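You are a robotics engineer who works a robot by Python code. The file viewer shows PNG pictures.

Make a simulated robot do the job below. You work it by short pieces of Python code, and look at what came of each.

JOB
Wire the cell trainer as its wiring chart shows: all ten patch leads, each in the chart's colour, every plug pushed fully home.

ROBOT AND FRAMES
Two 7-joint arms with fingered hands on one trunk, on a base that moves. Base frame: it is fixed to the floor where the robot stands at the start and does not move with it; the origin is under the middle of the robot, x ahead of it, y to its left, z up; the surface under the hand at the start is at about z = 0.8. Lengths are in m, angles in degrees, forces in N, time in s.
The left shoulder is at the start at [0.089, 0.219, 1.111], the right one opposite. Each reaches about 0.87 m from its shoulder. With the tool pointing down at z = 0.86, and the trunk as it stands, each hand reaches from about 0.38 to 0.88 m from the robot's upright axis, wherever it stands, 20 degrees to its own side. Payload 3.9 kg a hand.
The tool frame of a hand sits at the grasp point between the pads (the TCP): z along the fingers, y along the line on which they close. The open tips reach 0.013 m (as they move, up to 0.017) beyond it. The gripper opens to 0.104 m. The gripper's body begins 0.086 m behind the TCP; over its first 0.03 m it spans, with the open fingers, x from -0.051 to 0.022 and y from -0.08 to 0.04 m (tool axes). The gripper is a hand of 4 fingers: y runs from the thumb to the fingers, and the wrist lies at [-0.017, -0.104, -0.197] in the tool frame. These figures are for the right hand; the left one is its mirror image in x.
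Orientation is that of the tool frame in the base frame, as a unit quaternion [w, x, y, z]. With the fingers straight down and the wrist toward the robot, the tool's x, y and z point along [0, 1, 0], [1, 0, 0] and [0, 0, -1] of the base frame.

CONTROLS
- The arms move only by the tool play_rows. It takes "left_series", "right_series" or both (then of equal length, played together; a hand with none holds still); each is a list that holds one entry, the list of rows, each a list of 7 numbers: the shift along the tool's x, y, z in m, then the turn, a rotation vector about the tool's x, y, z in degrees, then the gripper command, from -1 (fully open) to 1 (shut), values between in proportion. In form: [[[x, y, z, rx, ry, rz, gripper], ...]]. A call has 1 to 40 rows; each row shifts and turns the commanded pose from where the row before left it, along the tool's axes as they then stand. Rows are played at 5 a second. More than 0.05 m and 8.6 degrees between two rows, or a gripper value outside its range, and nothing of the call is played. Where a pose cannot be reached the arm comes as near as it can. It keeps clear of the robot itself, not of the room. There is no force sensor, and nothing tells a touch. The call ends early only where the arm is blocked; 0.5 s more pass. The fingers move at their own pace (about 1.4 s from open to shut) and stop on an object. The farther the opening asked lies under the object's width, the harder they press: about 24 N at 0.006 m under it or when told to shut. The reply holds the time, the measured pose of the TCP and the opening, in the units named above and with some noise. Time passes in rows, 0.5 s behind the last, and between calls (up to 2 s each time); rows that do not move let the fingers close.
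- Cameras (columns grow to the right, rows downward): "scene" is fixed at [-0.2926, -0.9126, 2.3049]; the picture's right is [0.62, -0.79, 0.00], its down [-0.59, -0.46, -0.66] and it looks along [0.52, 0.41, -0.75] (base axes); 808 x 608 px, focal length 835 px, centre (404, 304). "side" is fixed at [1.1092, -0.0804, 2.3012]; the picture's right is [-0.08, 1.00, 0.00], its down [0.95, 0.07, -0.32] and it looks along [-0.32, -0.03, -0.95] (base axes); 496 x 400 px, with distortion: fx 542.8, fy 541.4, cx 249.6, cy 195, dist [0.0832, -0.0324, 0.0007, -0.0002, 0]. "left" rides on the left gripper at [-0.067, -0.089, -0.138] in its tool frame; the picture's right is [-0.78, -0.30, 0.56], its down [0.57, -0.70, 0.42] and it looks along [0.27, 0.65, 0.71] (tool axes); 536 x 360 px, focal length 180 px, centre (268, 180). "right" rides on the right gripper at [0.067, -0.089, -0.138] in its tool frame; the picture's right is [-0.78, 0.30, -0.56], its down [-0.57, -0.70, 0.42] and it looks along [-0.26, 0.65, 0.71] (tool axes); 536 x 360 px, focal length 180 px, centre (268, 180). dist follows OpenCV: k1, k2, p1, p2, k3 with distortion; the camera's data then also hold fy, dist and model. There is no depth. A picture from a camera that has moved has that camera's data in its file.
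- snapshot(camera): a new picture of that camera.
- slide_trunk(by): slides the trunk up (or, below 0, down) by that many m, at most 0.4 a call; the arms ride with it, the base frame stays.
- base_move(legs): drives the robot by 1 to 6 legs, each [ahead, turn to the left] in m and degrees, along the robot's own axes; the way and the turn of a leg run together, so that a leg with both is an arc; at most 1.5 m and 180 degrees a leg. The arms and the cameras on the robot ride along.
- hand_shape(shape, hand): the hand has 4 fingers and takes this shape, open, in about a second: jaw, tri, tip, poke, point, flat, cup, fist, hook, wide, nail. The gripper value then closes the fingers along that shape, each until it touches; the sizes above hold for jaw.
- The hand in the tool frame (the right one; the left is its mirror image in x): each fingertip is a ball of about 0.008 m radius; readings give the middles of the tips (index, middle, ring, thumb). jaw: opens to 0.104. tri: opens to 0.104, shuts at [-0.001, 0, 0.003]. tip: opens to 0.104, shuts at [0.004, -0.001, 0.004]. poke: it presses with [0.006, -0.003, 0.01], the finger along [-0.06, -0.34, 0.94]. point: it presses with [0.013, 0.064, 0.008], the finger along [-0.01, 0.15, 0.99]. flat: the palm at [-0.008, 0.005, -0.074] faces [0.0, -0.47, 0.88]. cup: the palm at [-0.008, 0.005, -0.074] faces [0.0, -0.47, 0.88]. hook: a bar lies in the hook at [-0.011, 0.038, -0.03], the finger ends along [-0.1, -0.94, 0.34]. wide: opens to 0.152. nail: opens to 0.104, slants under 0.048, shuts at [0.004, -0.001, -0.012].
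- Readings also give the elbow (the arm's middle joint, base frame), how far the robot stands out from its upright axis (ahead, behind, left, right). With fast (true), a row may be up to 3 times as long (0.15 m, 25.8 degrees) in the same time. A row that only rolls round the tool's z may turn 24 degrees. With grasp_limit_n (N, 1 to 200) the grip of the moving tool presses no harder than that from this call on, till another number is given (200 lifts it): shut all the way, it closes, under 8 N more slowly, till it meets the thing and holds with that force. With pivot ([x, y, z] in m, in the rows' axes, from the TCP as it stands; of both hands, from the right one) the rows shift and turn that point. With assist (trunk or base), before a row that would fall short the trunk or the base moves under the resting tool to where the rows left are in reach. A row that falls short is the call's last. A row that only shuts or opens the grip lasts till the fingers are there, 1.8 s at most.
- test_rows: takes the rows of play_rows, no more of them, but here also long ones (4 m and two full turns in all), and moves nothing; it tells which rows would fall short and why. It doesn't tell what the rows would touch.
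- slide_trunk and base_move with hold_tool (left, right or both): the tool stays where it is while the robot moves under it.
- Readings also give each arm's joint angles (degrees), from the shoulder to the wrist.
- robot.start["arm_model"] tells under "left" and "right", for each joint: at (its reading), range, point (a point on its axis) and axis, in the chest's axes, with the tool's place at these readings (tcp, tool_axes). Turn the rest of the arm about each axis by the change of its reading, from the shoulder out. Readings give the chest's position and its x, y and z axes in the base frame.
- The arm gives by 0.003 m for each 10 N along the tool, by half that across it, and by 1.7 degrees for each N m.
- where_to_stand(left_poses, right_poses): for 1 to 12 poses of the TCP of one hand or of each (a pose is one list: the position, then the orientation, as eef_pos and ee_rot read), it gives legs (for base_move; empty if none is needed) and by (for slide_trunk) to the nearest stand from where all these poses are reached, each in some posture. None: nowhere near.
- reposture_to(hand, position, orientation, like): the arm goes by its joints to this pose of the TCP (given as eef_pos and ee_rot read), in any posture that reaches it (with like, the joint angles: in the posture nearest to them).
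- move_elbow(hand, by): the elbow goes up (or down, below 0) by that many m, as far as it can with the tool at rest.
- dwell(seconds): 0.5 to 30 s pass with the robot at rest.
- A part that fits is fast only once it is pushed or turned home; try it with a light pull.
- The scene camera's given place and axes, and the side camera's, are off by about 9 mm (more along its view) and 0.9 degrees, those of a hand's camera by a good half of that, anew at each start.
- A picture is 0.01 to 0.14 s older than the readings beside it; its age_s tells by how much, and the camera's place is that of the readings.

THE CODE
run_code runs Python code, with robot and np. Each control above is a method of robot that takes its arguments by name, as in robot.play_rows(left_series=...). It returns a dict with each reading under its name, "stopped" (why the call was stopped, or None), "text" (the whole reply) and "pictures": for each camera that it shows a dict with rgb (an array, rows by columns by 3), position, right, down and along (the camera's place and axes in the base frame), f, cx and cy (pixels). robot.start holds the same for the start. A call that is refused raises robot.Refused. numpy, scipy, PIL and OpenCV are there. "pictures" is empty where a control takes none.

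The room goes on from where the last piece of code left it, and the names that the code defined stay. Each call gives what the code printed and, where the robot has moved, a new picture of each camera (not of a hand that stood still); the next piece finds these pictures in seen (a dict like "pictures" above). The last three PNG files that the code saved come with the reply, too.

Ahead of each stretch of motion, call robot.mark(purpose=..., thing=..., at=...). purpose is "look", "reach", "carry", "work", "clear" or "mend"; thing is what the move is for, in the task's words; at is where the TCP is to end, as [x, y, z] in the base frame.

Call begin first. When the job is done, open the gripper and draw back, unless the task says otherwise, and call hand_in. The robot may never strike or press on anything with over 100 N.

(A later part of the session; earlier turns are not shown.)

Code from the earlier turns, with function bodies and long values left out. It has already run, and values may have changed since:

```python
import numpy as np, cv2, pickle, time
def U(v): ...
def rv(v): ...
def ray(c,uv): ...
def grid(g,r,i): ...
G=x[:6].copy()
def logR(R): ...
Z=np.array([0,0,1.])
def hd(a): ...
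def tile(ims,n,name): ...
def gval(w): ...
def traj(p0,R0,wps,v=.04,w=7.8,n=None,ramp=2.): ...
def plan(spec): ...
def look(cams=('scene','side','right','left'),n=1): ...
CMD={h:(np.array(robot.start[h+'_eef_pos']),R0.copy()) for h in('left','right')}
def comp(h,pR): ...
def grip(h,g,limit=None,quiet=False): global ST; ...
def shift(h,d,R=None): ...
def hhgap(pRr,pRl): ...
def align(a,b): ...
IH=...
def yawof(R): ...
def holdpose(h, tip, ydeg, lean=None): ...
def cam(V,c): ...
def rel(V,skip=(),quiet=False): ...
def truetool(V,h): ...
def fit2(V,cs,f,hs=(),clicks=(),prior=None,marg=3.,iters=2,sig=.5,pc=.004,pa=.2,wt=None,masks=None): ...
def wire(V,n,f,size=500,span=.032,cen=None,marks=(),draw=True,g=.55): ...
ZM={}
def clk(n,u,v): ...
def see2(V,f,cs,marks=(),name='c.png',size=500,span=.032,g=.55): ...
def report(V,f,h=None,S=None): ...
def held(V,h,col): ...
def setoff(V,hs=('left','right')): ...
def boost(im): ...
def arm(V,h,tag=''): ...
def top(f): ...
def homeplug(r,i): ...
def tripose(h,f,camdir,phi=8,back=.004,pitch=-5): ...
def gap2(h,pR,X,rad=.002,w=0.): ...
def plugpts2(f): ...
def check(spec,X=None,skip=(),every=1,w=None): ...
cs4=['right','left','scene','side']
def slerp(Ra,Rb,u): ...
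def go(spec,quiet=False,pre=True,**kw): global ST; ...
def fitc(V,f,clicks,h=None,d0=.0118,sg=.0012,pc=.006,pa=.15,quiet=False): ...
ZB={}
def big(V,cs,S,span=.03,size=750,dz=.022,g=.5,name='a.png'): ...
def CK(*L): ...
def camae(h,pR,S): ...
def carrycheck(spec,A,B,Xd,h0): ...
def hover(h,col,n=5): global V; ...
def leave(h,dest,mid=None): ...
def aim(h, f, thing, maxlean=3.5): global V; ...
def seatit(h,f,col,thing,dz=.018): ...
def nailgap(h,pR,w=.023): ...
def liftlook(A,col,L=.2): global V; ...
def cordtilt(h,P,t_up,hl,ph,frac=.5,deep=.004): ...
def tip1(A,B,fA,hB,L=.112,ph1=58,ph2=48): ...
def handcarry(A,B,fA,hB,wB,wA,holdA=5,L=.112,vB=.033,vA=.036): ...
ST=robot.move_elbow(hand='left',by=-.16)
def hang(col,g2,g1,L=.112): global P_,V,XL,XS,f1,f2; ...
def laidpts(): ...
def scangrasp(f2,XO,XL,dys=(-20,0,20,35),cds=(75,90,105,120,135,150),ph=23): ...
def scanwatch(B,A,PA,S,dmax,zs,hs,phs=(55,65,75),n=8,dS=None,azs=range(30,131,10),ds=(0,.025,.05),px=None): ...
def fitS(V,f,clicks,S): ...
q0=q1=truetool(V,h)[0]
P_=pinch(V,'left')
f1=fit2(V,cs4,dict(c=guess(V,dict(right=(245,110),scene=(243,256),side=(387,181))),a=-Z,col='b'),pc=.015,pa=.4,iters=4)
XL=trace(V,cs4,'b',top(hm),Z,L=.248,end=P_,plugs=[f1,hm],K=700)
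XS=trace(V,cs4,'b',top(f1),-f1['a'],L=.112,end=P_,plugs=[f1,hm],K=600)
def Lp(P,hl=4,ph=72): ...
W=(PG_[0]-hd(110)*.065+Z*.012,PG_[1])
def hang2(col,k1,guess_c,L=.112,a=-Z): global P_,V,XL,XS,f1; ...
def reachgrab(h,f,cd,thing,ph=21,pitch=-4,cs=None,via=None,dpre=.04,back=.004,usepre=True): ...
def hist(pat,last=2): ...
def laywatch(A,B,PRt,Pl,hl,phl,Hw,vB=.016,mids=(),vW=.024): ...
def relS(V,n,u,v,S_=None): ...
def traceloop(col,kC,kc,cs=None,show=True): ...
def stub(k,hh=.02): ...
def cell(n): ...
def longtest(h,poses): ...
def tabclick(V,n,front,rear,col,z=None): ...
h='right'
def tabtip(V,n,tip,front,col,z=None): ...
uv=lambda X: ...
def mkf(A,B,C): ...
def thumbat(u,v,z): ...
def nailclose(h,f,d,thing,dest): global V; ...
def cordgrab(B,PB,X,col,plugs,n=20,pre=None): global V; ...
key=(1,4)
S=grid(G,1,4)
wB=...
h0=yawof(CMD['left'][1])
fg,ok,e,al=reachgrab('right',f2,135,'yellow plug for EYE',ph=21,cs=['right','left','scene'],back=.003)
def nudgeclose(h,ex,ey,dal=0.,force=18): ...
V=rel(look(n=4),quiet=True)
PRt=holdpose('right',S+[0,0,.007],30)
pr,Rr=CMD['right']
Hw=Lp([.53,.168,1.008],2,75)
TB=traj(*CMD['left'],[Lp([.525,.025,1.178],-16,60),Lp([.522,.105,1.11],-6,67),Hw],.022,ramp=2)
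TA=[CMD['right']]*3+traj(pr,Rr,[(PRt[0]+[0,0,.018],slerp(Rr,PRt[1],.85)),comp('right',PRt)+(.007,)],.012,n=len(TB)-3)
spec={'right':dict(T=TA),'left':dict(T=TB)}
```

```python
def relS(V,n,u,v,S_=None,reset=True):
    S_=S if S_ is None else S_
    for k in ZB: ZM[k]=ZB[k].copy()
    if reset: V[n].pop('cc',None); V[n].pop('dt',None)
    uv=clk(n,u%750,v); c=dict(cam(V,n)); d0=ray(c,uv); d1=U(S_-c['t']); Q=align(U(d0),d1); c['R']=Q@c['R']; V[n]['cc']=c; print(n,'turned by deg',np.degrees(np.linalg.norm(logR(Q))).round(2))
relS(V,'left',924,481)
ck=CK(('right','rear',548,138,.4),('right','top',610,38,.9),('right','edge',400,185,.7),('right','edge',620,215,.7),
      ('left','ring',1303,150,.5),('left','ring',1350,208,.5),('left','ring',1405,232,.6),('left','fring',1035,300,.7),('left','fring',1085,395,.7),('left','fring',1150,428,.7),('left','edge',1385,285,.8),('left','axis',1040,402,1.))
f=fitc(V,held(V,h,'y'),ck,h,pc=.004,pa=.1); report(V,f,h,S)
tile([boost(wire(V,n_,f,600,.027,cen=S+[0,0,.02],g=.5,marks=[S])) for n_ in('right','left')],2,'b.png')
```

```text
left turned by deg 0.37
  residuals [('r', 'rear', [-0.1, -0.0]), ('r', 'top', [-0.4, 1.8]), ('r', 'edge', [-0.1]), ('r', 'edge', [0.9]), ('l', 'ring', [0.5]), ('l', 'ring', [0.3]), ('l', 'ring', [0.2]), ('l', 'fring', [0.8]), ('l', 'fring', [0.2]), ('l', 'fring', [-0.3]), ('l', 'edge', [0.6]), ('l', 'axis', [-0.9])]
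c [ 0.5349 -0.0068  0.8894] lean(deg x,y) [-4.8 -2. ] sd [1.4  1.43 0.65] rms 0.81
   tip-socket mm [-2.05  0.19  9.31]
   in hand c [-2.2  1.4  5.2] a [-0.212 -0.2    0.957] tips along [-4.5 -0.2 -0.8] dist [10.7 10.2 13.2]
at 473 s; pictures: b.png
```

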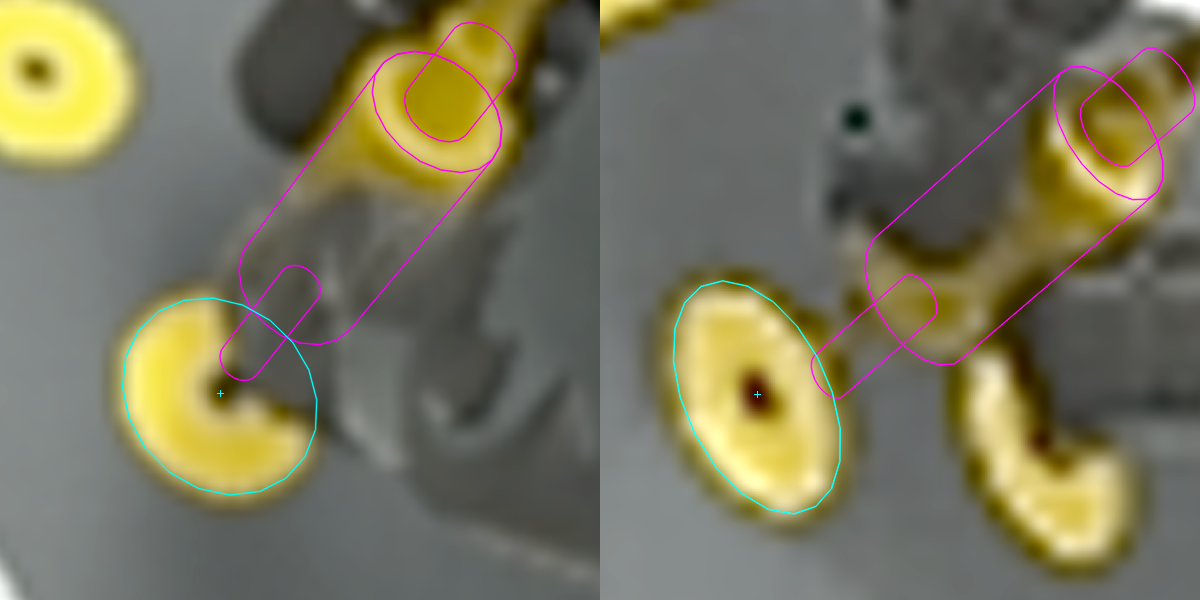

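```python
V2=look(('left',),n=16); V['left']['rgbf']=V2['left']['rgbf']
def lum(V,n,size,span,cen,lo=None,hi=None):
    im=wire(V,n,None,size,span,cen=cen,draw=False,g=1.).astype(float); b=im[...,2]; lo=np.percentile(b,2) if lo is None else lo; hi=np.percentile(b,98) if hi is None else hi
    return np.repeat((np.clip((b-lo)/(hi-lo),0,1)*255)[...,None],3,2).astype(np.uint8)
cen=S+[0,0,.016]
tile([wire(V,'left',None,750,.022,cen=cen,draw=False,g=.6),lum(V,'left',750,.022,cen)],2,'a.png'); ZB['left']=ZM['left'].copy()
```

```text
at 473 s; pictures: a.png
```

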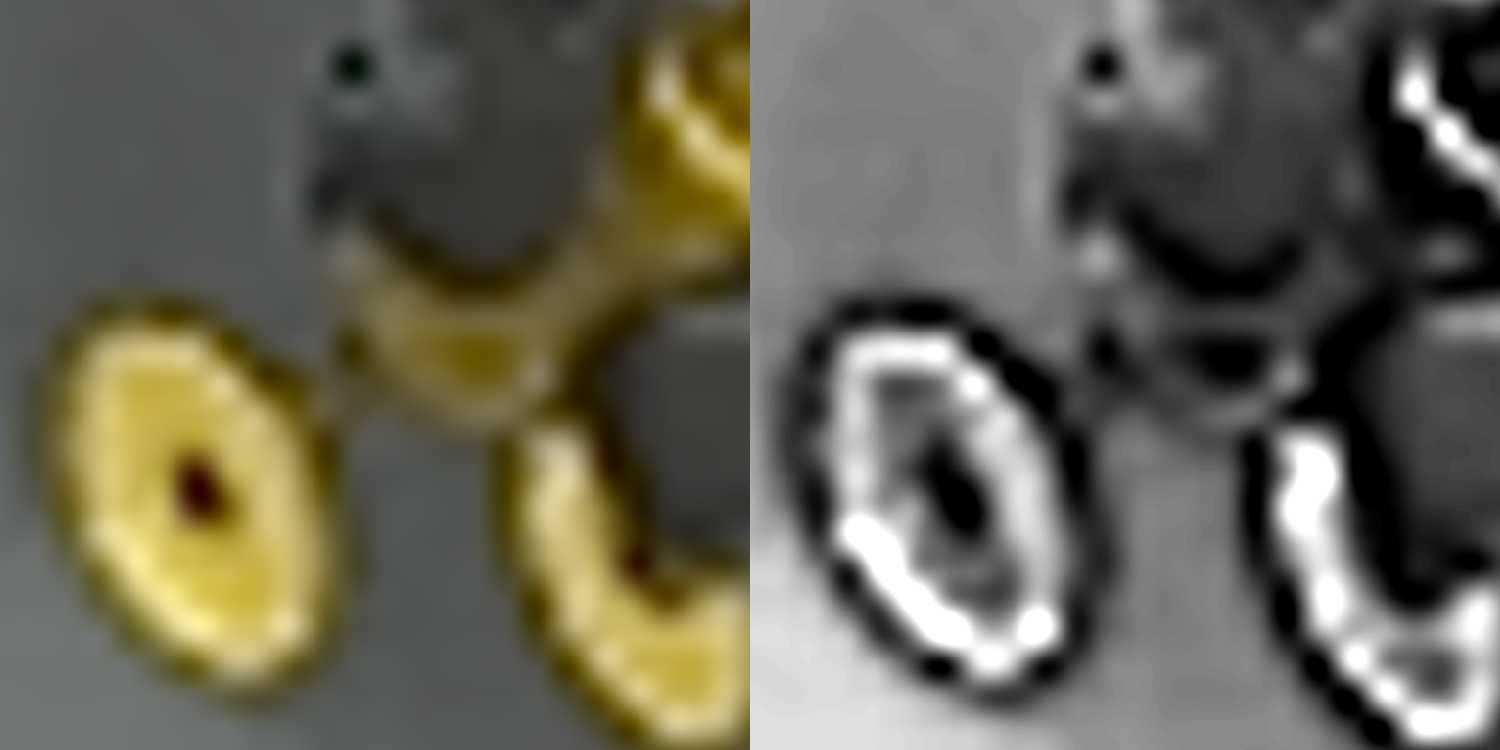

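```python
ck=CK(('right','rear',548,138,.4),('right','top',610,38,1.5),('right','edge',400,185,.7),
      ('left','ring',662,85,.5),('left','ring',698,135,.5),('left','ring',742,170,.6),('left','fring',345,265,.6),('left','fring',385,372,.6),('left','fring',465,428,.6),('left','axis',300,398,.7),('left','axis',355,362,.7))
f=fitc(V,dict(held(V,h,'y'),a=-Z),ck,h,pc=.004,pa=.08); report(V,f,h,S)
tile([boost(wire(V,n_,f,600,.027,cen=S+[0,0,.02],g=.5,marks=[S])) for n_ in('right','left')],2,'b.png')
```

```text
residuals [('r', 'rear', [-0.2, 0.1]), ('r', 'top', [-0.7, 2.2]), ('r', 'edge', [-0.2]), ('l', 'ring', [0.4]), ('l', 'ring', [0.2]), ('l', 'ring', [0.0]), ('l', 'fring', [0.2]), ('l', 'fring', [0.1]), ('l', 'fring', [0.1]), ('l', 'axis', [-0.4]), ('l', 'axis', [-0.3])]
c [ 0.5354 -0.0065  0.8892] lean(deg x,y) [-1.9 -0.9] sd [0.94 1.31 0.62] rms 0.73
   tip-socket mm [-0.1   1.06  9.06]
   in hand c [-2.3  2.   5.4] a [-0.222 -0.147  0.964] tips along [-4.4  0.1 -1.7] dist [10.4  9.9 13.8]
at 473 s; pictures: b.png
```

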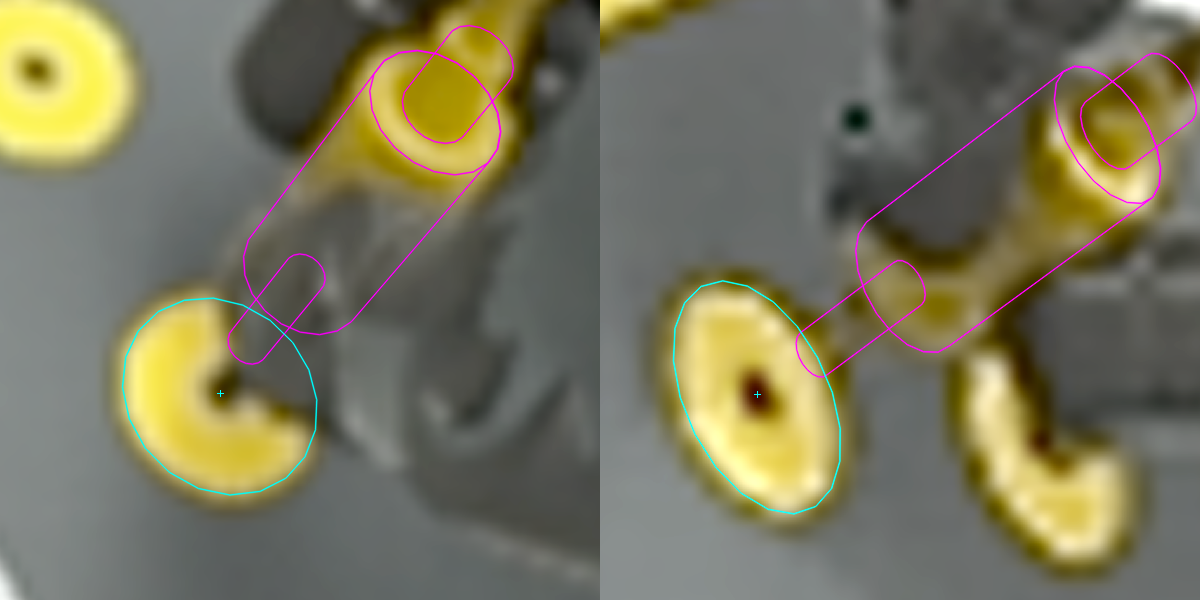

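```python
f['tip']=f['tip']+[0,.0003,0]
lg=aim(h,f,'yellow plug into EYE')
```

```text
moved [ 0.6 -2.3 -8.8] lag [ 0.5 -0.9  4.2]
[[7.2, 8.0, 3.9], [-11.0, 6.4, 4.1], [0.2, -11.3, 2.2]]
at 474 s; pictures: scene, right, side, a.png
```

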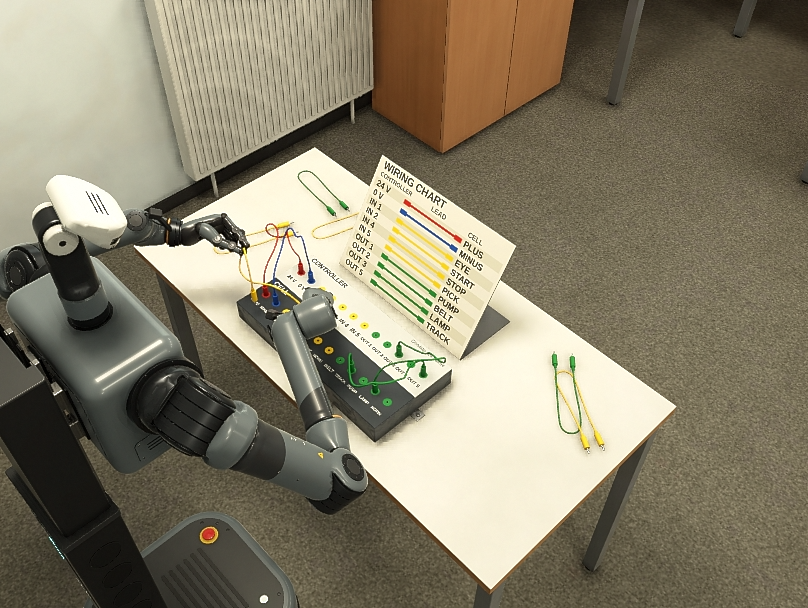

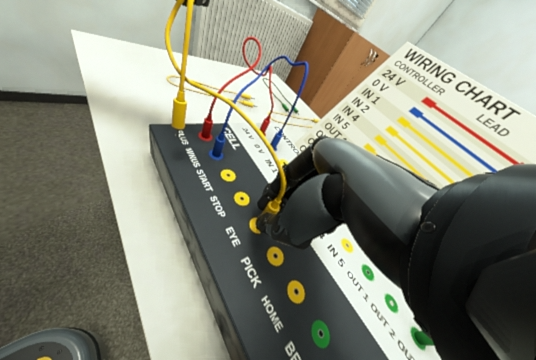

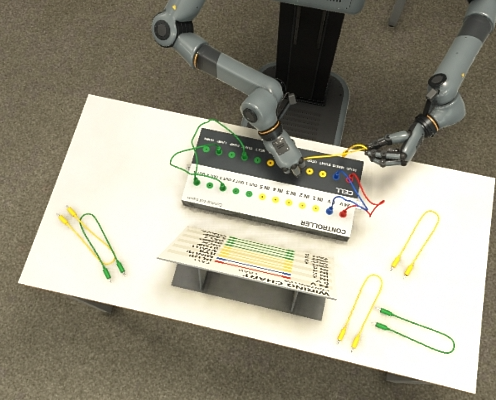

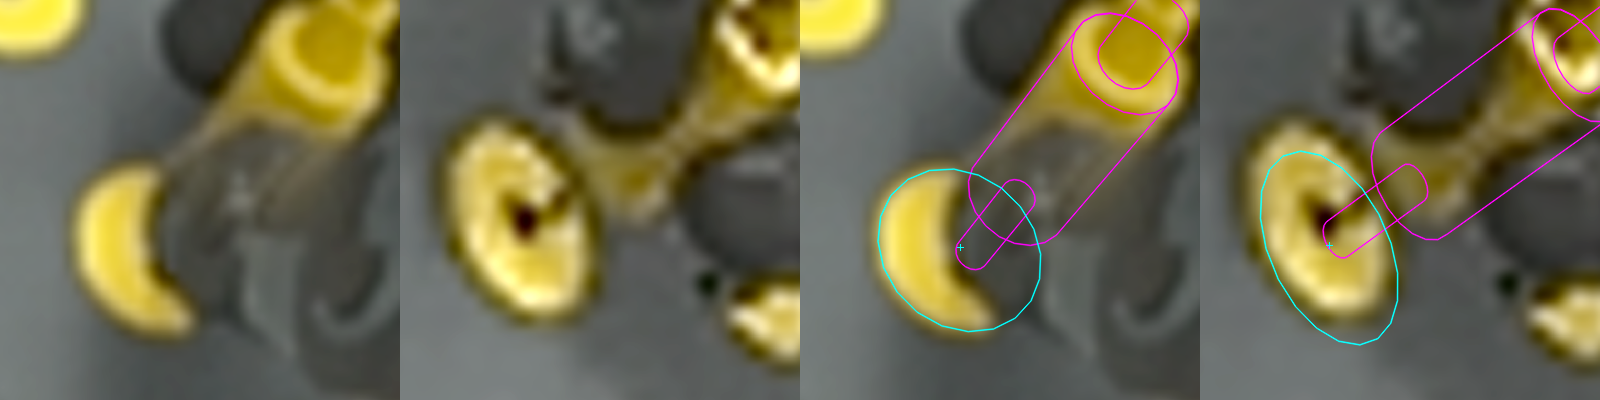

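```python
V=rel(look(n=12),skip=[key],quiet=True); V['left'].pop('cc'); V['left'].pop('dt'); arm(V,h)
tile([wire(V,'right',None,750,.022,cen=S+[0,0,.016],draw=False,g=.55),wire(V,'left',None,750,.016,cen=S+[0,0,.008],draw=False,g=.7)],2,'a.png')
for n in('left','right'): ZB[n]=ZM[n].copy()
```

```text
right true [ 0.5333 -0.0093  0.8859] minus cmd mm [1.96 1.52 5.03] deg [ 0.18 -0.19  0.04] tips [[7.2, 8.0, 3.9], [-11.0, 6.4, 4.1], [0.2, -11.3, 2.2]]
at 474 s; pictures: a.png
```

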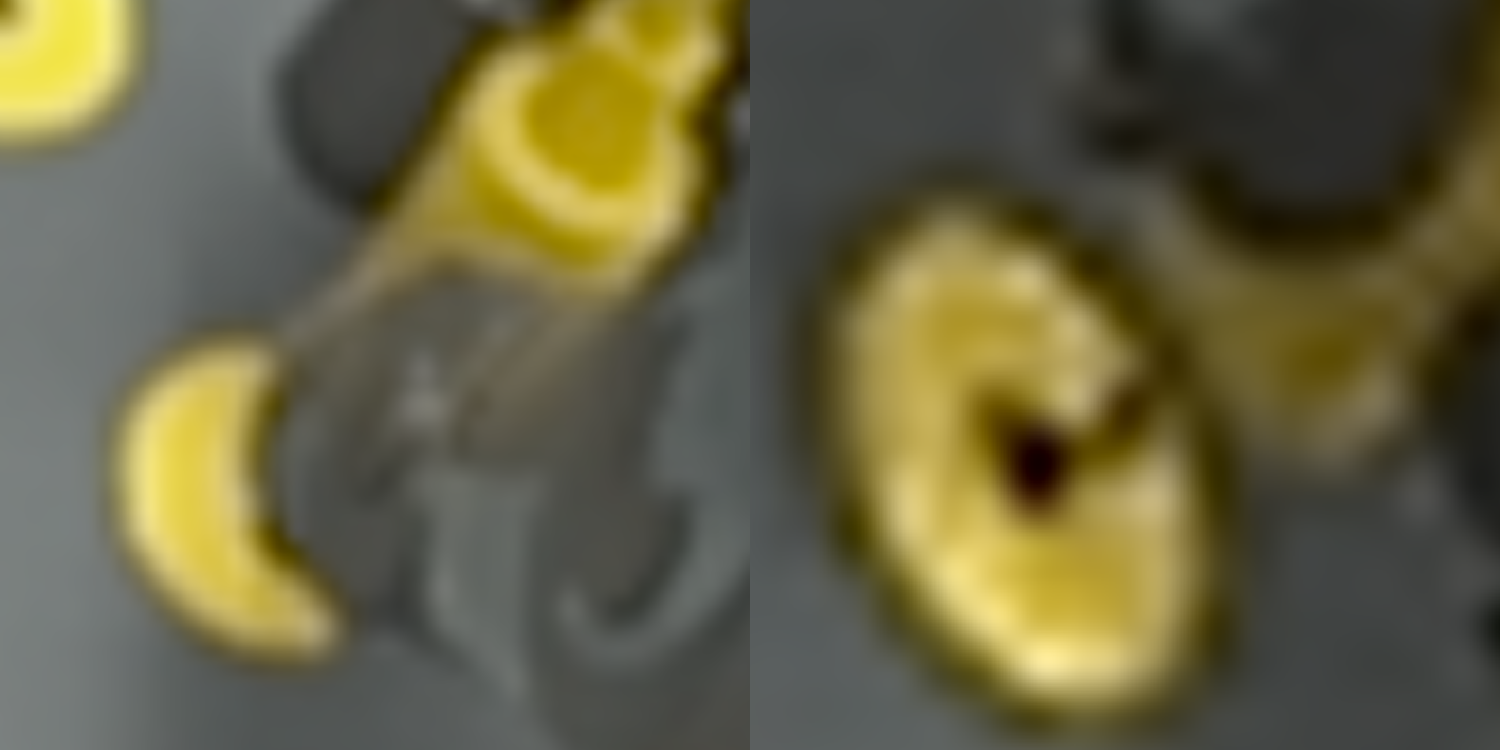

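```python
def retry(h,dx,dy,up=.0052):
    global V,q1
    l0=q0-CMD0
    go({h:dict(wps=[shift(h,[0,0,up]),shift(h,[dx,dy,up]),shift(h,[dx,dy,0])],v=.003,ramp=1)},quiet=True)
    V=rel(look(n=2),skip=[key],quiet=True); qo=q1; q1=truetool(V,h)[0]; print('moved',((q1-qo)*1e3).round(1),'true-cmd',((q1-CMD[h][0])*1e3).round(1),np.round(np.array(ST[h+'_fingertips'])[[0,1,3]]*1e3,1).tolist())
    o='left' if h=='right' else 'right'; tile([boost(wire(V,n_,held(V,h,f['col']),400,.022,cen=S+[0,0,.012],g=.6,draw=d,marks=[S] if d else [])) for d in(False,True) for n_ in (h,o)],4,'a.png')
CMD0=CMD[h][0]
robot.mark(purpose='mend',thing='yellow plug into EYE',at=[.5326,-.007,.872])
retry(h,-.0008,.0021)
```

```text
moved [-1.   1.9 -2.7] true-cmd [1.7 1.4 2.4] [[7.2, 8.0, 3.9], [-11.0, 6.4, 4.1], [0.2, -11.3, 2.2]]
at 475 s; pictures: scene, side, a.png
```

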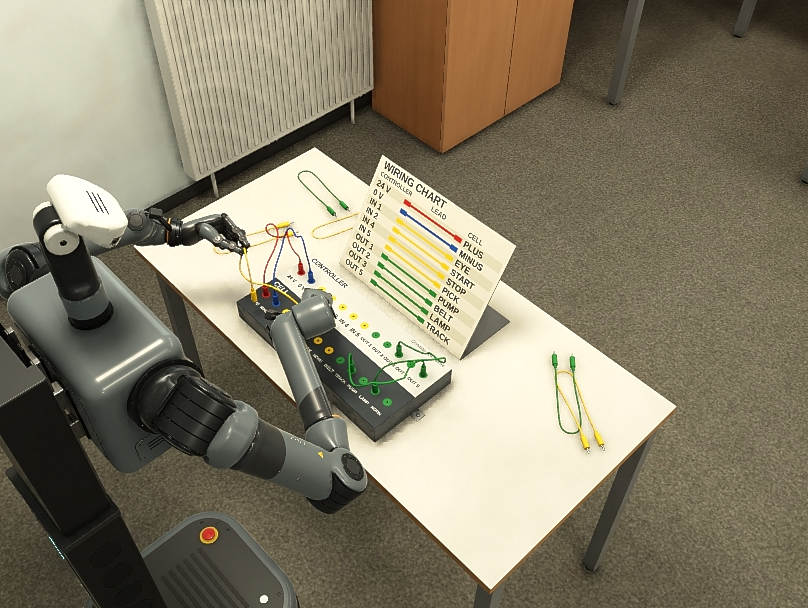

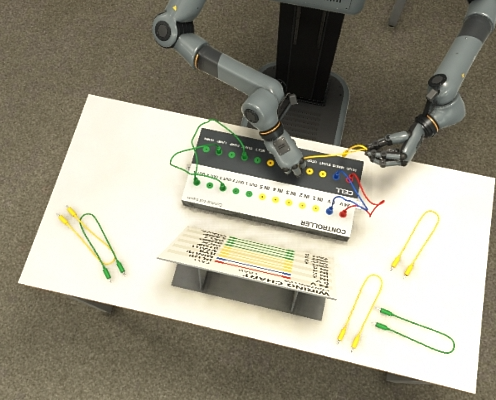

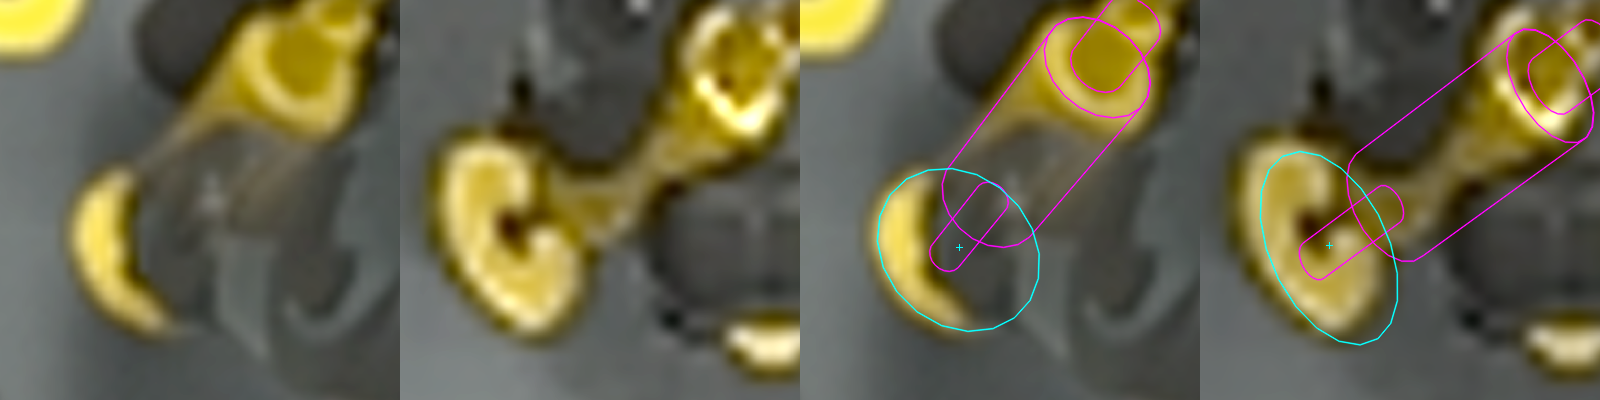

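```python
robot.mark(purpose='work',thing='yellow plug into EYE',at=[.5323,-.0074,.8725])
ok=seatit(h,f,'y','yellow plug in EYE',dz=.018)
```

```text
left no sockets
pressed: moved [ -0.5   0.1 -11.5] tcp z 0.8717 true-cmd [2.2 1.9 8.8] tips [[6.5, 6.9, 3.4], [-11.4, 7.3, 2.6], [0.2, -11.3, 2.2]]
stop - expected mm -0.5
pull: rose [-0.6 -0.1  0.8] true-cmd-off [ 0.2 -0.7 -2. ]
at 479 s; pictures: scene, right, side, a.png
```

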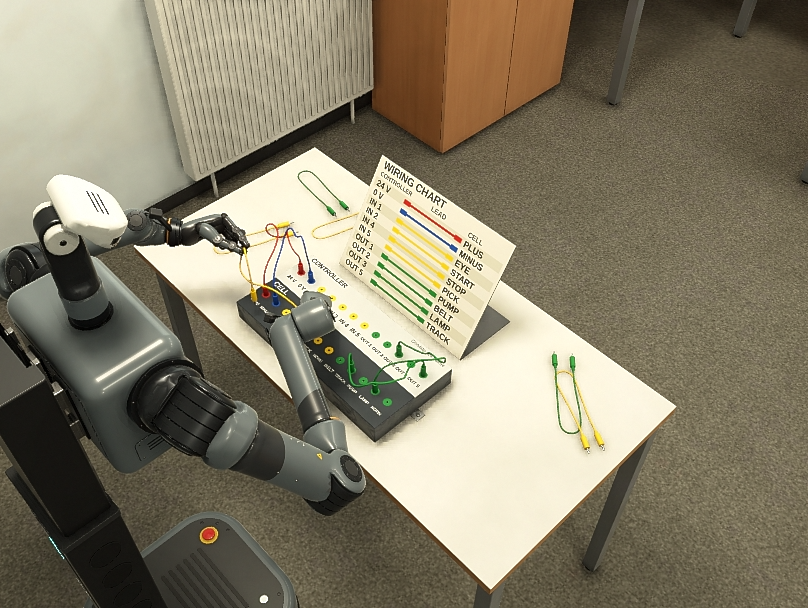

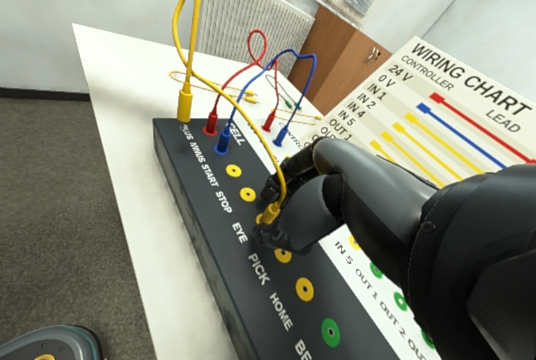

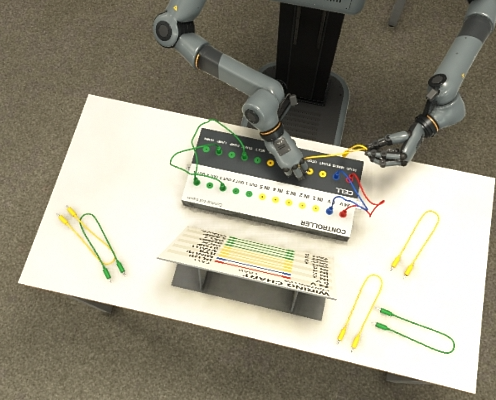

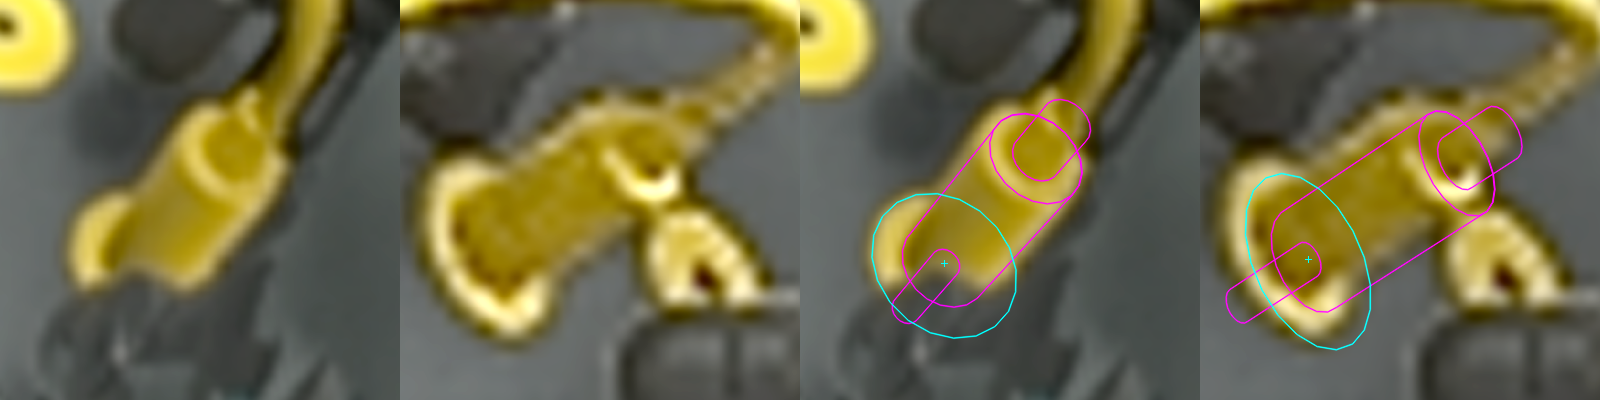

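```python
hang2('y',(1,4),dict(right=(184,106),left=(254,295),scene=(254,295),side=(337,157)))
```

```text
[0.5049 0.1183 0.9105] [[1.76, 1.39], [0.93, 0.24], [0.11, 0.46], [7.04, -3.41]]
c [0.5056 0.1222 0.9092] lean(deg x,y) [-3.3 -4.9] sd [0.23 0.34 0.19] rms 0.16
pinch [0.5346 0.1675 1.0068]
[[0.535, -0.008, 0.888], [0.532, 0.006, 0.916], [0.532, 0.034, 0.93], [0.529, 0.065, 0.938], [0.523, 0.096, 0.942], [0.51, 0.125, 0.943], [0.505, 0.148, 0.964], [0.521, 0.167, 0.982]]
[[0.507, 0.124, 0.931], [0.51, 0.128, 0.954], [0.514, 0.133, 0.977], [0.519, 0.141, 0.999], [0.53, 0.156, 1.013]]
at 479 s; pictures: a.png
```

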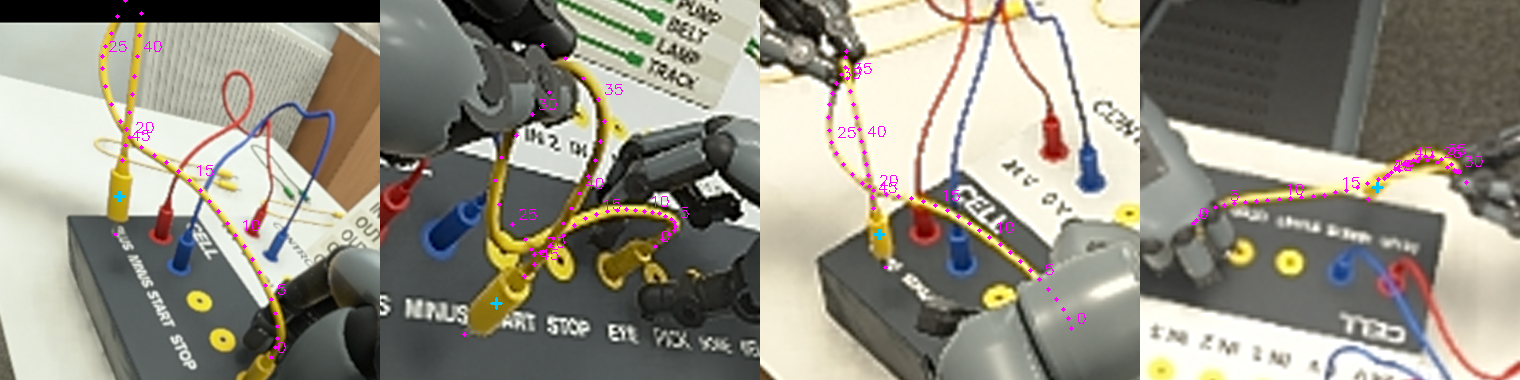

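```python
k1=(1,4); key=(0,2); S=grid(G,*key); hm=homeplug(*k1); print(S)
def bring2(cpos,mids,hl=0,ph=66,cd=110,amid=None,vB=.02,holdB=2,dW=.07):
    global spec,wB,W
    h0=yawof(CMD['left'][1]); dP=(P_-f1['c'])@rv([0,0,hl-h0]).T; Pend=np.array(cpos)+dP; print('Pend',Pend)
    wB=list(mids)+[Lp(Pend,hl,ph)]
    fp=dict(c=np.array(cpos),a=-Z,col='y'); PG_=tripose('right',fp,hd(cd),phi=21,back=.004,pitch=-4); W=(PG_[0]-hd(cd)*dW+Z*.012,PG_[1])
    wA=leave('right',W,mid=None if amid is None else (np.array(amid),W[1]))
    TA=traj(*CMD['right'],wA,.03,ramp=2); TB=[CMD['left']]*holdB+traj(*CMD['left'],wB,vB,ramp=3)
    spec={'right':dict(T=TA),'left':dict(T=TB)}
    check(spec,skip=[k1],every=2)
    Xd=np.r_[XS[::2],[f1['c'],f1['tip']]]; carrycheck(spec,'right','left',Xd,h0)
    print('span',[round(float(np.linalg.norm(b[0]-top(hm))),3) for b in TB])
    print('dangling-laid',[round(float(np.linalg.norm((b[0]+(Xd-CMD['left'][0])@rv([0,0,yawof(b[1])-h0]).T)[:,None]-laidpts()[None],axis=2).min()),3) for b in TB])
bring2([.618,.022,.925],[Lp([.533,.115,1.068],2,70),Lp([.548,.055,1.105],4,66),Lp([.60,.06,1.078],3,66)],hl=2,amid=[.59,-.085,.965],holdB=3)
```

```text
[0.6499 0.0514 0.8531]
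Pend [0.6488 0.0661 1.0225]
 0 hh  160 | r [ 0.531 -0.011  0.875] floor 8.9 chart 200 plugs 80.6 laid (69.9, (43, 45)) | l [0.53  0.168 1.009] floor 125.3 chart 294 plugs 102.6 laid (71.0, (31, 104))
 2 hh  168 | r [ 0.539 -0.026  0.895] floor 28.9 chart 200 plugs 94.8 laid (75.1, (43, 45)) | l [0.53  0.168 1.009] floor 125.3 chart 294 plugs 102.6 laid (71.0, (31, 104))
 4 hh  180 | r [ 0.554 -0.05   0.946] floor 80.1 chart 209 plugs 98.4 laid (88.8, (3, 46)) | l [0.53  0.16  1.021] floor 135.4 chart 297 plugs 109.2 laid (74.8, (31, 104))
 6 hh  210 | r [ 0.596 -0.084  0.965] floor 98.0 chart 177 plugs 101.3 laid (88.4, (2, 47)) | l [0.531 0.136 1.05 ] floor 163.3 chart 305 plugs 129.8 laid (91.4, (31, 104))
 8 hh  150 | r [ 0.636 -0.053  0.949] floor 82.6 chart 139 plugs 129.3 laid (118.1, (9, 181)) | l [0.534 0.105 1.076] floor 191.7 chart 311 plugs 154.2 laid (114.1, (31, 150))
10 hh   98 | r [ 0.642 -0.044  0.945] floor 78.0 chart 133 plugs 119.3 laid (109.1, (9, 181)) | l [0.542 0.063 1.101] floor 218.5 chart 314 plugs 181.2 laid (123.3, (31, 175))
12 hh   90 | r [ 0.642 -0.044  0.945] floor 78.0 chart 133 plugs 119.3 laid (109.1, (9, 181)) | l [0.562 0.056 1.101] floor 218.7 chart 295 plugs 183.6 laid (110.7, (31, 175))
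14 hh  106 | r [ 0.642 -0.044  0.945] floor 78.0 chart 133 plugs 119.3 laid (109.1, (9, 181)) | l [0.602 0.06  1.077] floor 195.1 chart 250 plugs 161.1 laid (70.6, (31, 174))
16 hh   97 | r [ 0.642 -0.044  0.945] floor 78.0 chart 133 plugs 119.3 laid (109.1, (9, 181)) | l [0.631 0.063 1.049] floor 167.2 chart 211 plugs 130.8 laid (35.6, (31, 174))
18 hh   90 | r [ 0.642 -0.044  0.945] floor 78.0 chart 133 plugs 119.3 laid (109.1, (9, 181)) | l [0.647 0.065 1.027] floor 144.4 chart 186 plugs 108.2 laid (14.9, (31, 174))
19 hh   89 | r [ 0.642 -0.044  0.945] floor 78.0 chart 133 plugs 119.3 laid (109.1, (9, 181)) | l [0.649 0.066 1.023] floor 141.3 chart 183 plugs 105.3 laid (12.5, (30, 174))
20 rows: every row is in reach
dangling gap, span, hands [(107.7, 223, 160), (114.8, 224, 164), (125.8, 224, 168), (136.9, 221, 173), (148.7, 223, 180), (170.1, 240, 202), (175.4, 244, 210), (164.0, 236, 191), (131.4, 227, 150), (96.8, 219, 118), (74.0, 214, 98), (64.3, 211, 89), (67.4, 202, 90), (69.0, 186, 96), (61.2, 173, 106), (57.6, 162, 105), (51.4, 150, 97), (47.3, 142, 93), (46.2, 137, 90), (45.7, 135, 89)]
span [0.213, 0.213, 0.213, 0.213, 0.214, 0.214, 0.216, 0.218, 0.219, 0.221, 0.225, 0.227, 0.224, 0.217, 0.212, 0.206, 0.201, 0.196, 0.193, 0.192]
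dangling-laid [0.05, 0.05, 0.05, 0.05, 0.048, 0.049, 0.056, 0.068, 0.083, 0.092, 0.094, 0.096, 0.091, 0.084, 0.081, 0.081, 0.081, 0.068, 0.06, 0.058]
at 479 s; pictures: scene, side
```

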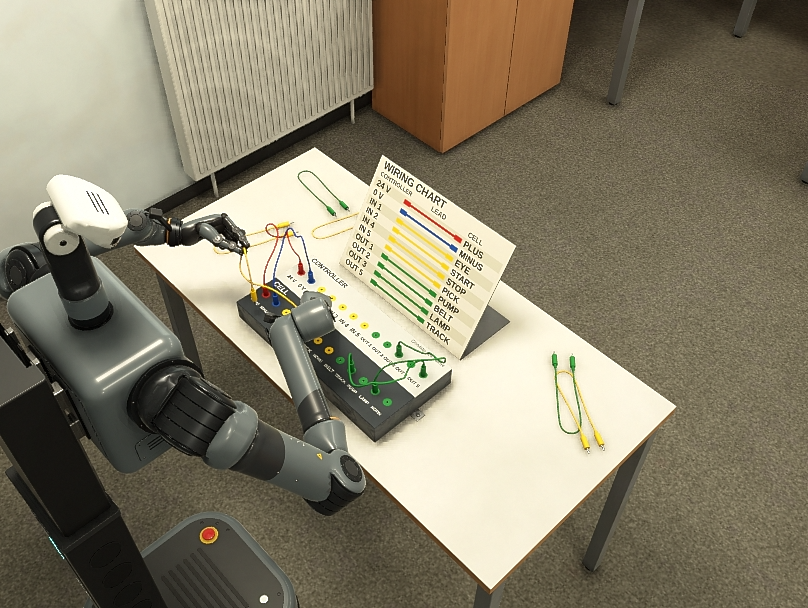

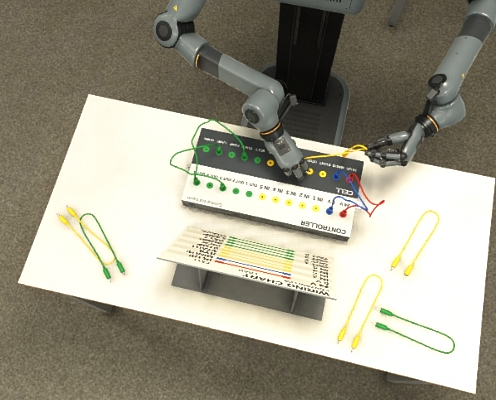

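```python
robot.mark(purpose='carry',thing='yellow lead, second plug to IN 1',at=[float(x) for x in wB[-1][0]])
go(spec); hang2('y',k1,[.62,.025,.922])
```

```text
20 rows, clock 483.5
  right [ 0.6425 -0.043   0.9441] err [ 0.7  1.2 -0.7] w 0.025 q [41, 31, -47, 99, 46, -56, 39]
  left [0.6486 0.0674 1.0239] err [-0.2  1.7  0.4] w 0.0 q [8, 56, -22, 119, 54, -24, 75]
c [0.6221 0.0232 0.9198] lean(deg x,y) [-5.2 -4.3] sd [0.28 0.3  0.29] rms 0.26
pinch [0.6502 0.0647 1.0195]
[[0.535, -0.008, 0.888], [0.536, 0.002, 0.918], [0.552, 0.023, 0.936], [0.57, 0.046, 0.949], [0.587, 0.073, 0.954], [0.602, 0.098, 0.965], [0.619, 0.096, 0.99], [0.635, 0.073, 1.004]]
[[0.624, 0.025, 0.941], [0.627, 0.028, 0.965], [0.632, 0.032, 0.988], [0.636, 0.038, 1.011], [0.647, 0.053, 1.025]]
at 484 s; pictures: scene, right, left, side, a.png
```

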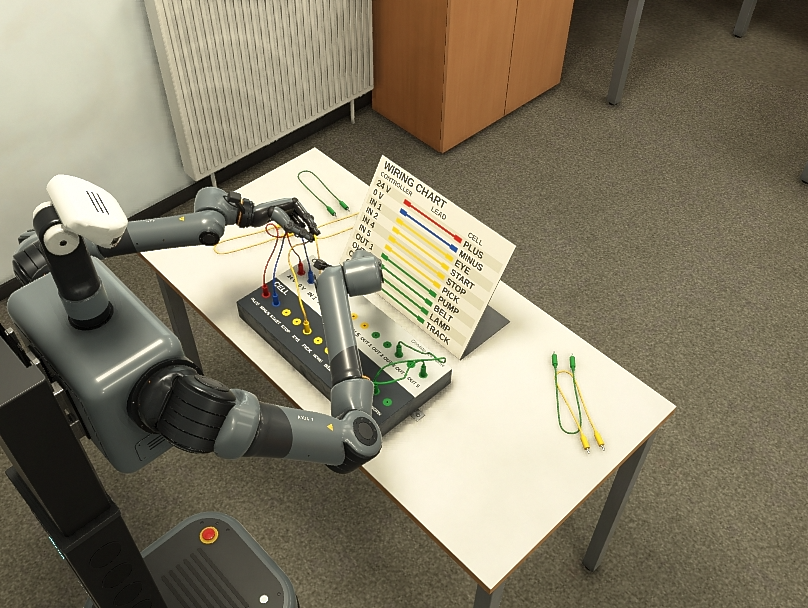

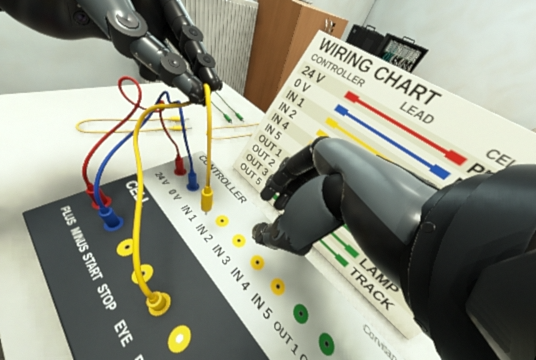

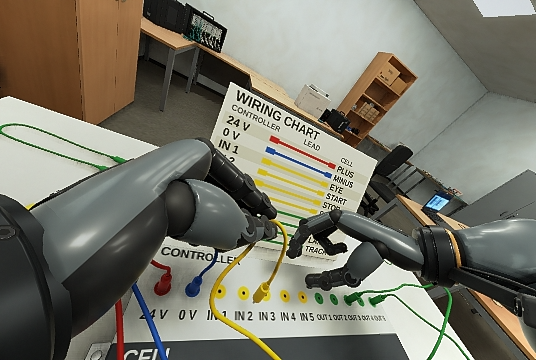

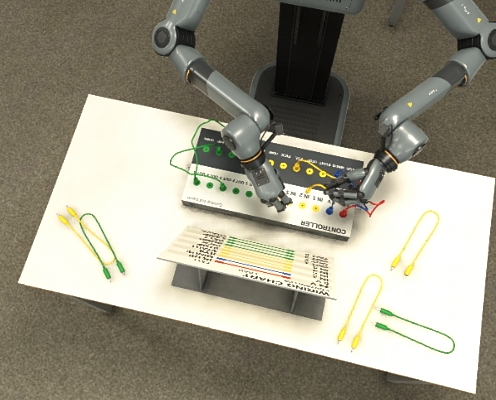

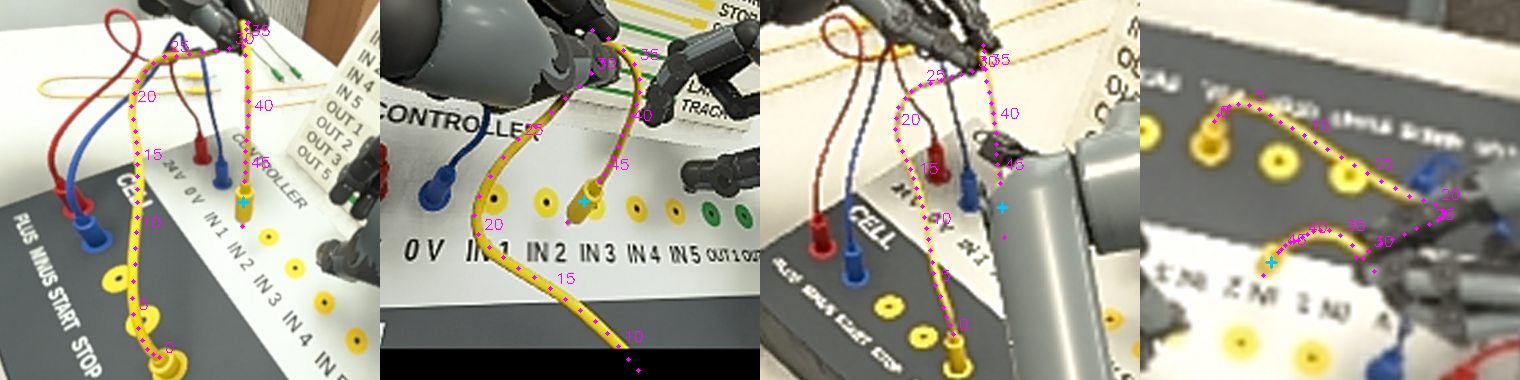

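```python
def trigrab(h,f,cs=None,force=18,tol=(.0012,.004),auto=True):
    global V
    V=rel(look(n=2),quiet=True); cs=cs or cs4; f=fit2(V,cs,f,hs=[h],pc=.005,pa=.15); report(V,f,h); c_,a_=IH[h]; sg=1 if h=='right' else -1
    e=c_+a_*((.0037-c_[2])/a_[2])-[-.001*sg,0,.0037]; along=(.0037-c_[2])/a_[2]; print('axis off centre mm',(e[:2]*1e3).round(1),'tips along',round(along*1e3,1))
    see2(V,f,cs,span=.034,g=.7,size=340)
    ok=abs(e[0])<tol[0] and abs(e[1])<tol[1] and -.0065<along<-.001
    if ok: grip(h,1,force,quiet=True); print('closed',np.round(np.array(ST[h+'_fingertips'])[[0,1,3]]*1e3,1).tolist())
    elif auto and abs(e[0])<.0045 and abs(e[1])<.006 and -.009<along<.002:
        nudgeclose(h,e[0],e[1]*.7,-(along+.0035)*.8); IH[h]=(np.array([-.0015*sg,.0008,.0068]),a_); ok=True
    return f,ok,e,along
def reachgrab(h,f,cd,thing,ph=21,pitch=-4,cs=None,via=None,dpre=.04,back=.003,usepre=True,dx=.0015):
    PG_=tripose(h,f,hd(cd),phi=ph,back=back,pitch=pitch); PG_=(PG_[0]+PG_[1][:,0]*dx*(1 if h=='right' else -1),PG_[1]); pre=(PG_[0]-hd(cd)*dpre+Z*.005,PG_[1])
    spec={h:dict(wps=([via] if via else [])+([comp(h,pre)] if usepre else [])+[comp(h,PG_)+(.013,)],v=.028,g=gval(.030),gr=(0,1e-3))}
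    o='left' if h=='right' else 'right'
    print('laid',min(gap2(h,q,laidpts(),.003,.03)[0] for q in plan(spec)[h][0]),'hands',min(hhgap(*((q,CMD[o]) if h=='right' else (CMD[o],q)))[0] for q in plan(spec)[h][0]))
    robot.mark(purpose='reach',thing=thing,at=[float(x) for x in PG_[0]])
    go(spec,quiet=True); return trigrab(h,f,cs=cs)
q=tripose('right',f1,hd(105),phi=21,back=.003,pitch=-4); print(hhgap(q,CMD['left']),gap2('right',q,XL,.002,.03))
assert hhgap(q,CMD['left'])[0]>.012
fg,ok,e,al=reachgrab('right',f1,105,'second yellow plug',dpre=.035,cs=['right','left'],dx=.001)
```

```text
(0.032, (23, 5)) (20.6, (3, 10))
laid 41.7 hands 0.032
c [0.6245 0.0228 0.9194] lean(deg x,y) [-5.  -3.1] sd [0.4  0.35 0.44] rms 0.10
   in hand c [-5.3  1.9  6. ] a [-0.343 -0.056  0.938] tips along [-7.3 -1.1 -2.9] dist [23.5 21.3 26.1]
axis off centre mm [-3.4  2. ] tips along -2.5
closed [[7.6, 6.6, 4.3], [-10.2, 7.0, 3.5], [-0.4, -12.0, 1.2]]
at 488 s; pictures: scene, right, side, c.png
```

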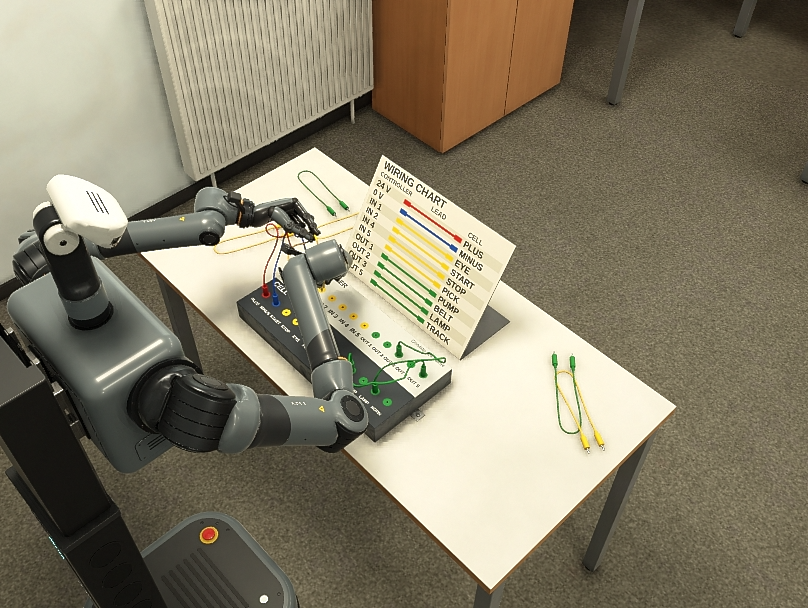

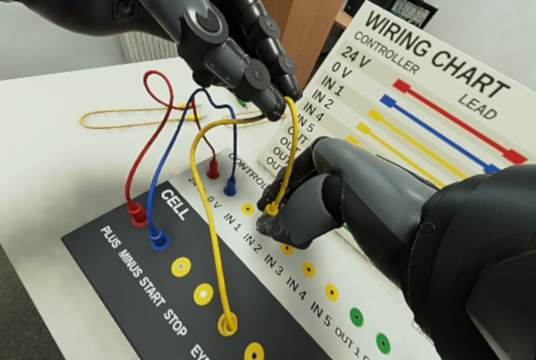

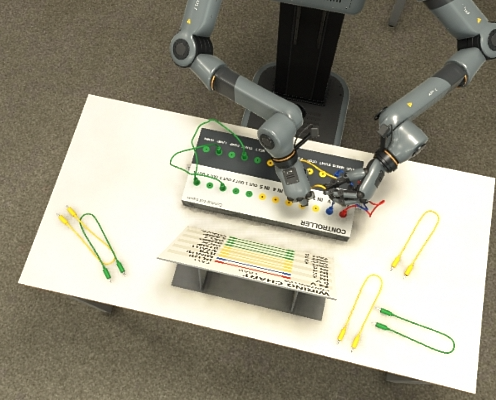

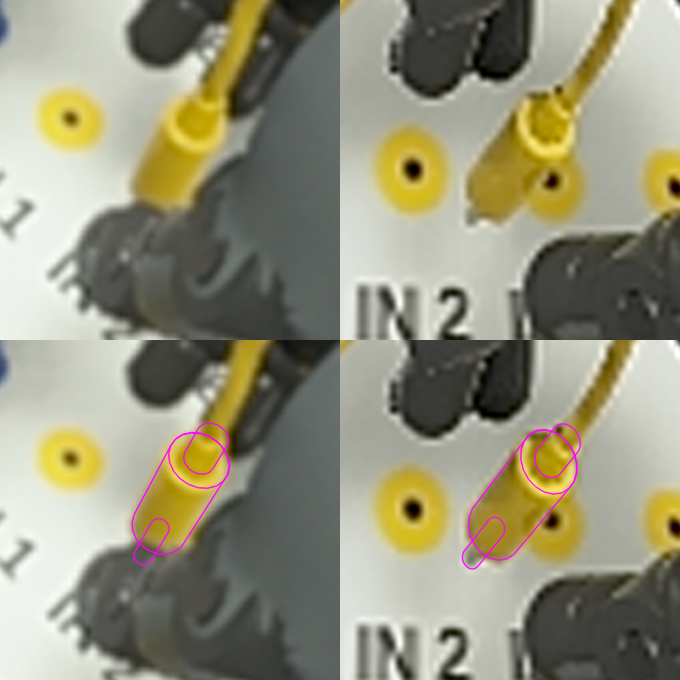

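```python
V=rel(look(n=6),quiet=True); setoff(V); big(V,['right','left'],fg['c'],span=.026,dz=0)
PRt=holdpose('right',S+[0,0,.007],22); print(camae('right',PRt,S))
res=scanwatch('left','right',PRt,S,.17,(.95,.97,.99,1.01),range(-40,21,10),n=8,ds=(0,.025,.05,.075))
```

```text
(np.float64(-166.414631744536), np.float64(62.11839702527421))
[0.674, 0.185, 0.99] 0 75 gap 0.117 az 106 daz 88 el 43 los 0.013 0.007 0.1 px [281.0, 290.0] short 99 99 laid 14.8
[0.674, 0.185, 0.99] -10 75 gap 0.114 az 101 daz 93 el 42 los 0.005 0.007 0.1 px [278.0, 275.0] short 99 99 laid 13.9
[0.674, 0.185, 0.99] 10 75 gap 0.114 az 111 daz 82 el 44 los 0.015 0.009 0.1 px [283.0, 307.0] short 99 99 laid 10.0
[0.696, 0.179, 0.99] 0 75 gap 0.109 az 101 daz 92 el 44 los 0.014 0.007 0.1 px [283.0, 307.0] short 99 99 laid 19.2
[0.729, 0.189, 0.95] 0 75 gap 0.109 az 94 daz 100 el 38 los 0.016 0.002 0.1 px [315.0, 323.0] short 99 99 laid 16.7
[0.696, 0.179, 0.99] 10 75 gap 0.106 az 107 daz 87 el 46 los 0.014 0.011 0.1 px [283.0, 325.0] short 99 99 laid 19.0
[0.65, 0.187, 0.99] 0 75 gap 0.119 az 111 daz 83 el 42 los 0.005 0.005 0.1 px [278.0, 275.0] short 99 99 laid 6.5
[0.704, 0.2, 0.95] -10 55 gap 0.117 az 96 daz 97 el 44 los 0.013 0.005 0.1 px [343.0, 265.0] short 99 99 laid 6.8
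at 488 s; pictures: a.png
```

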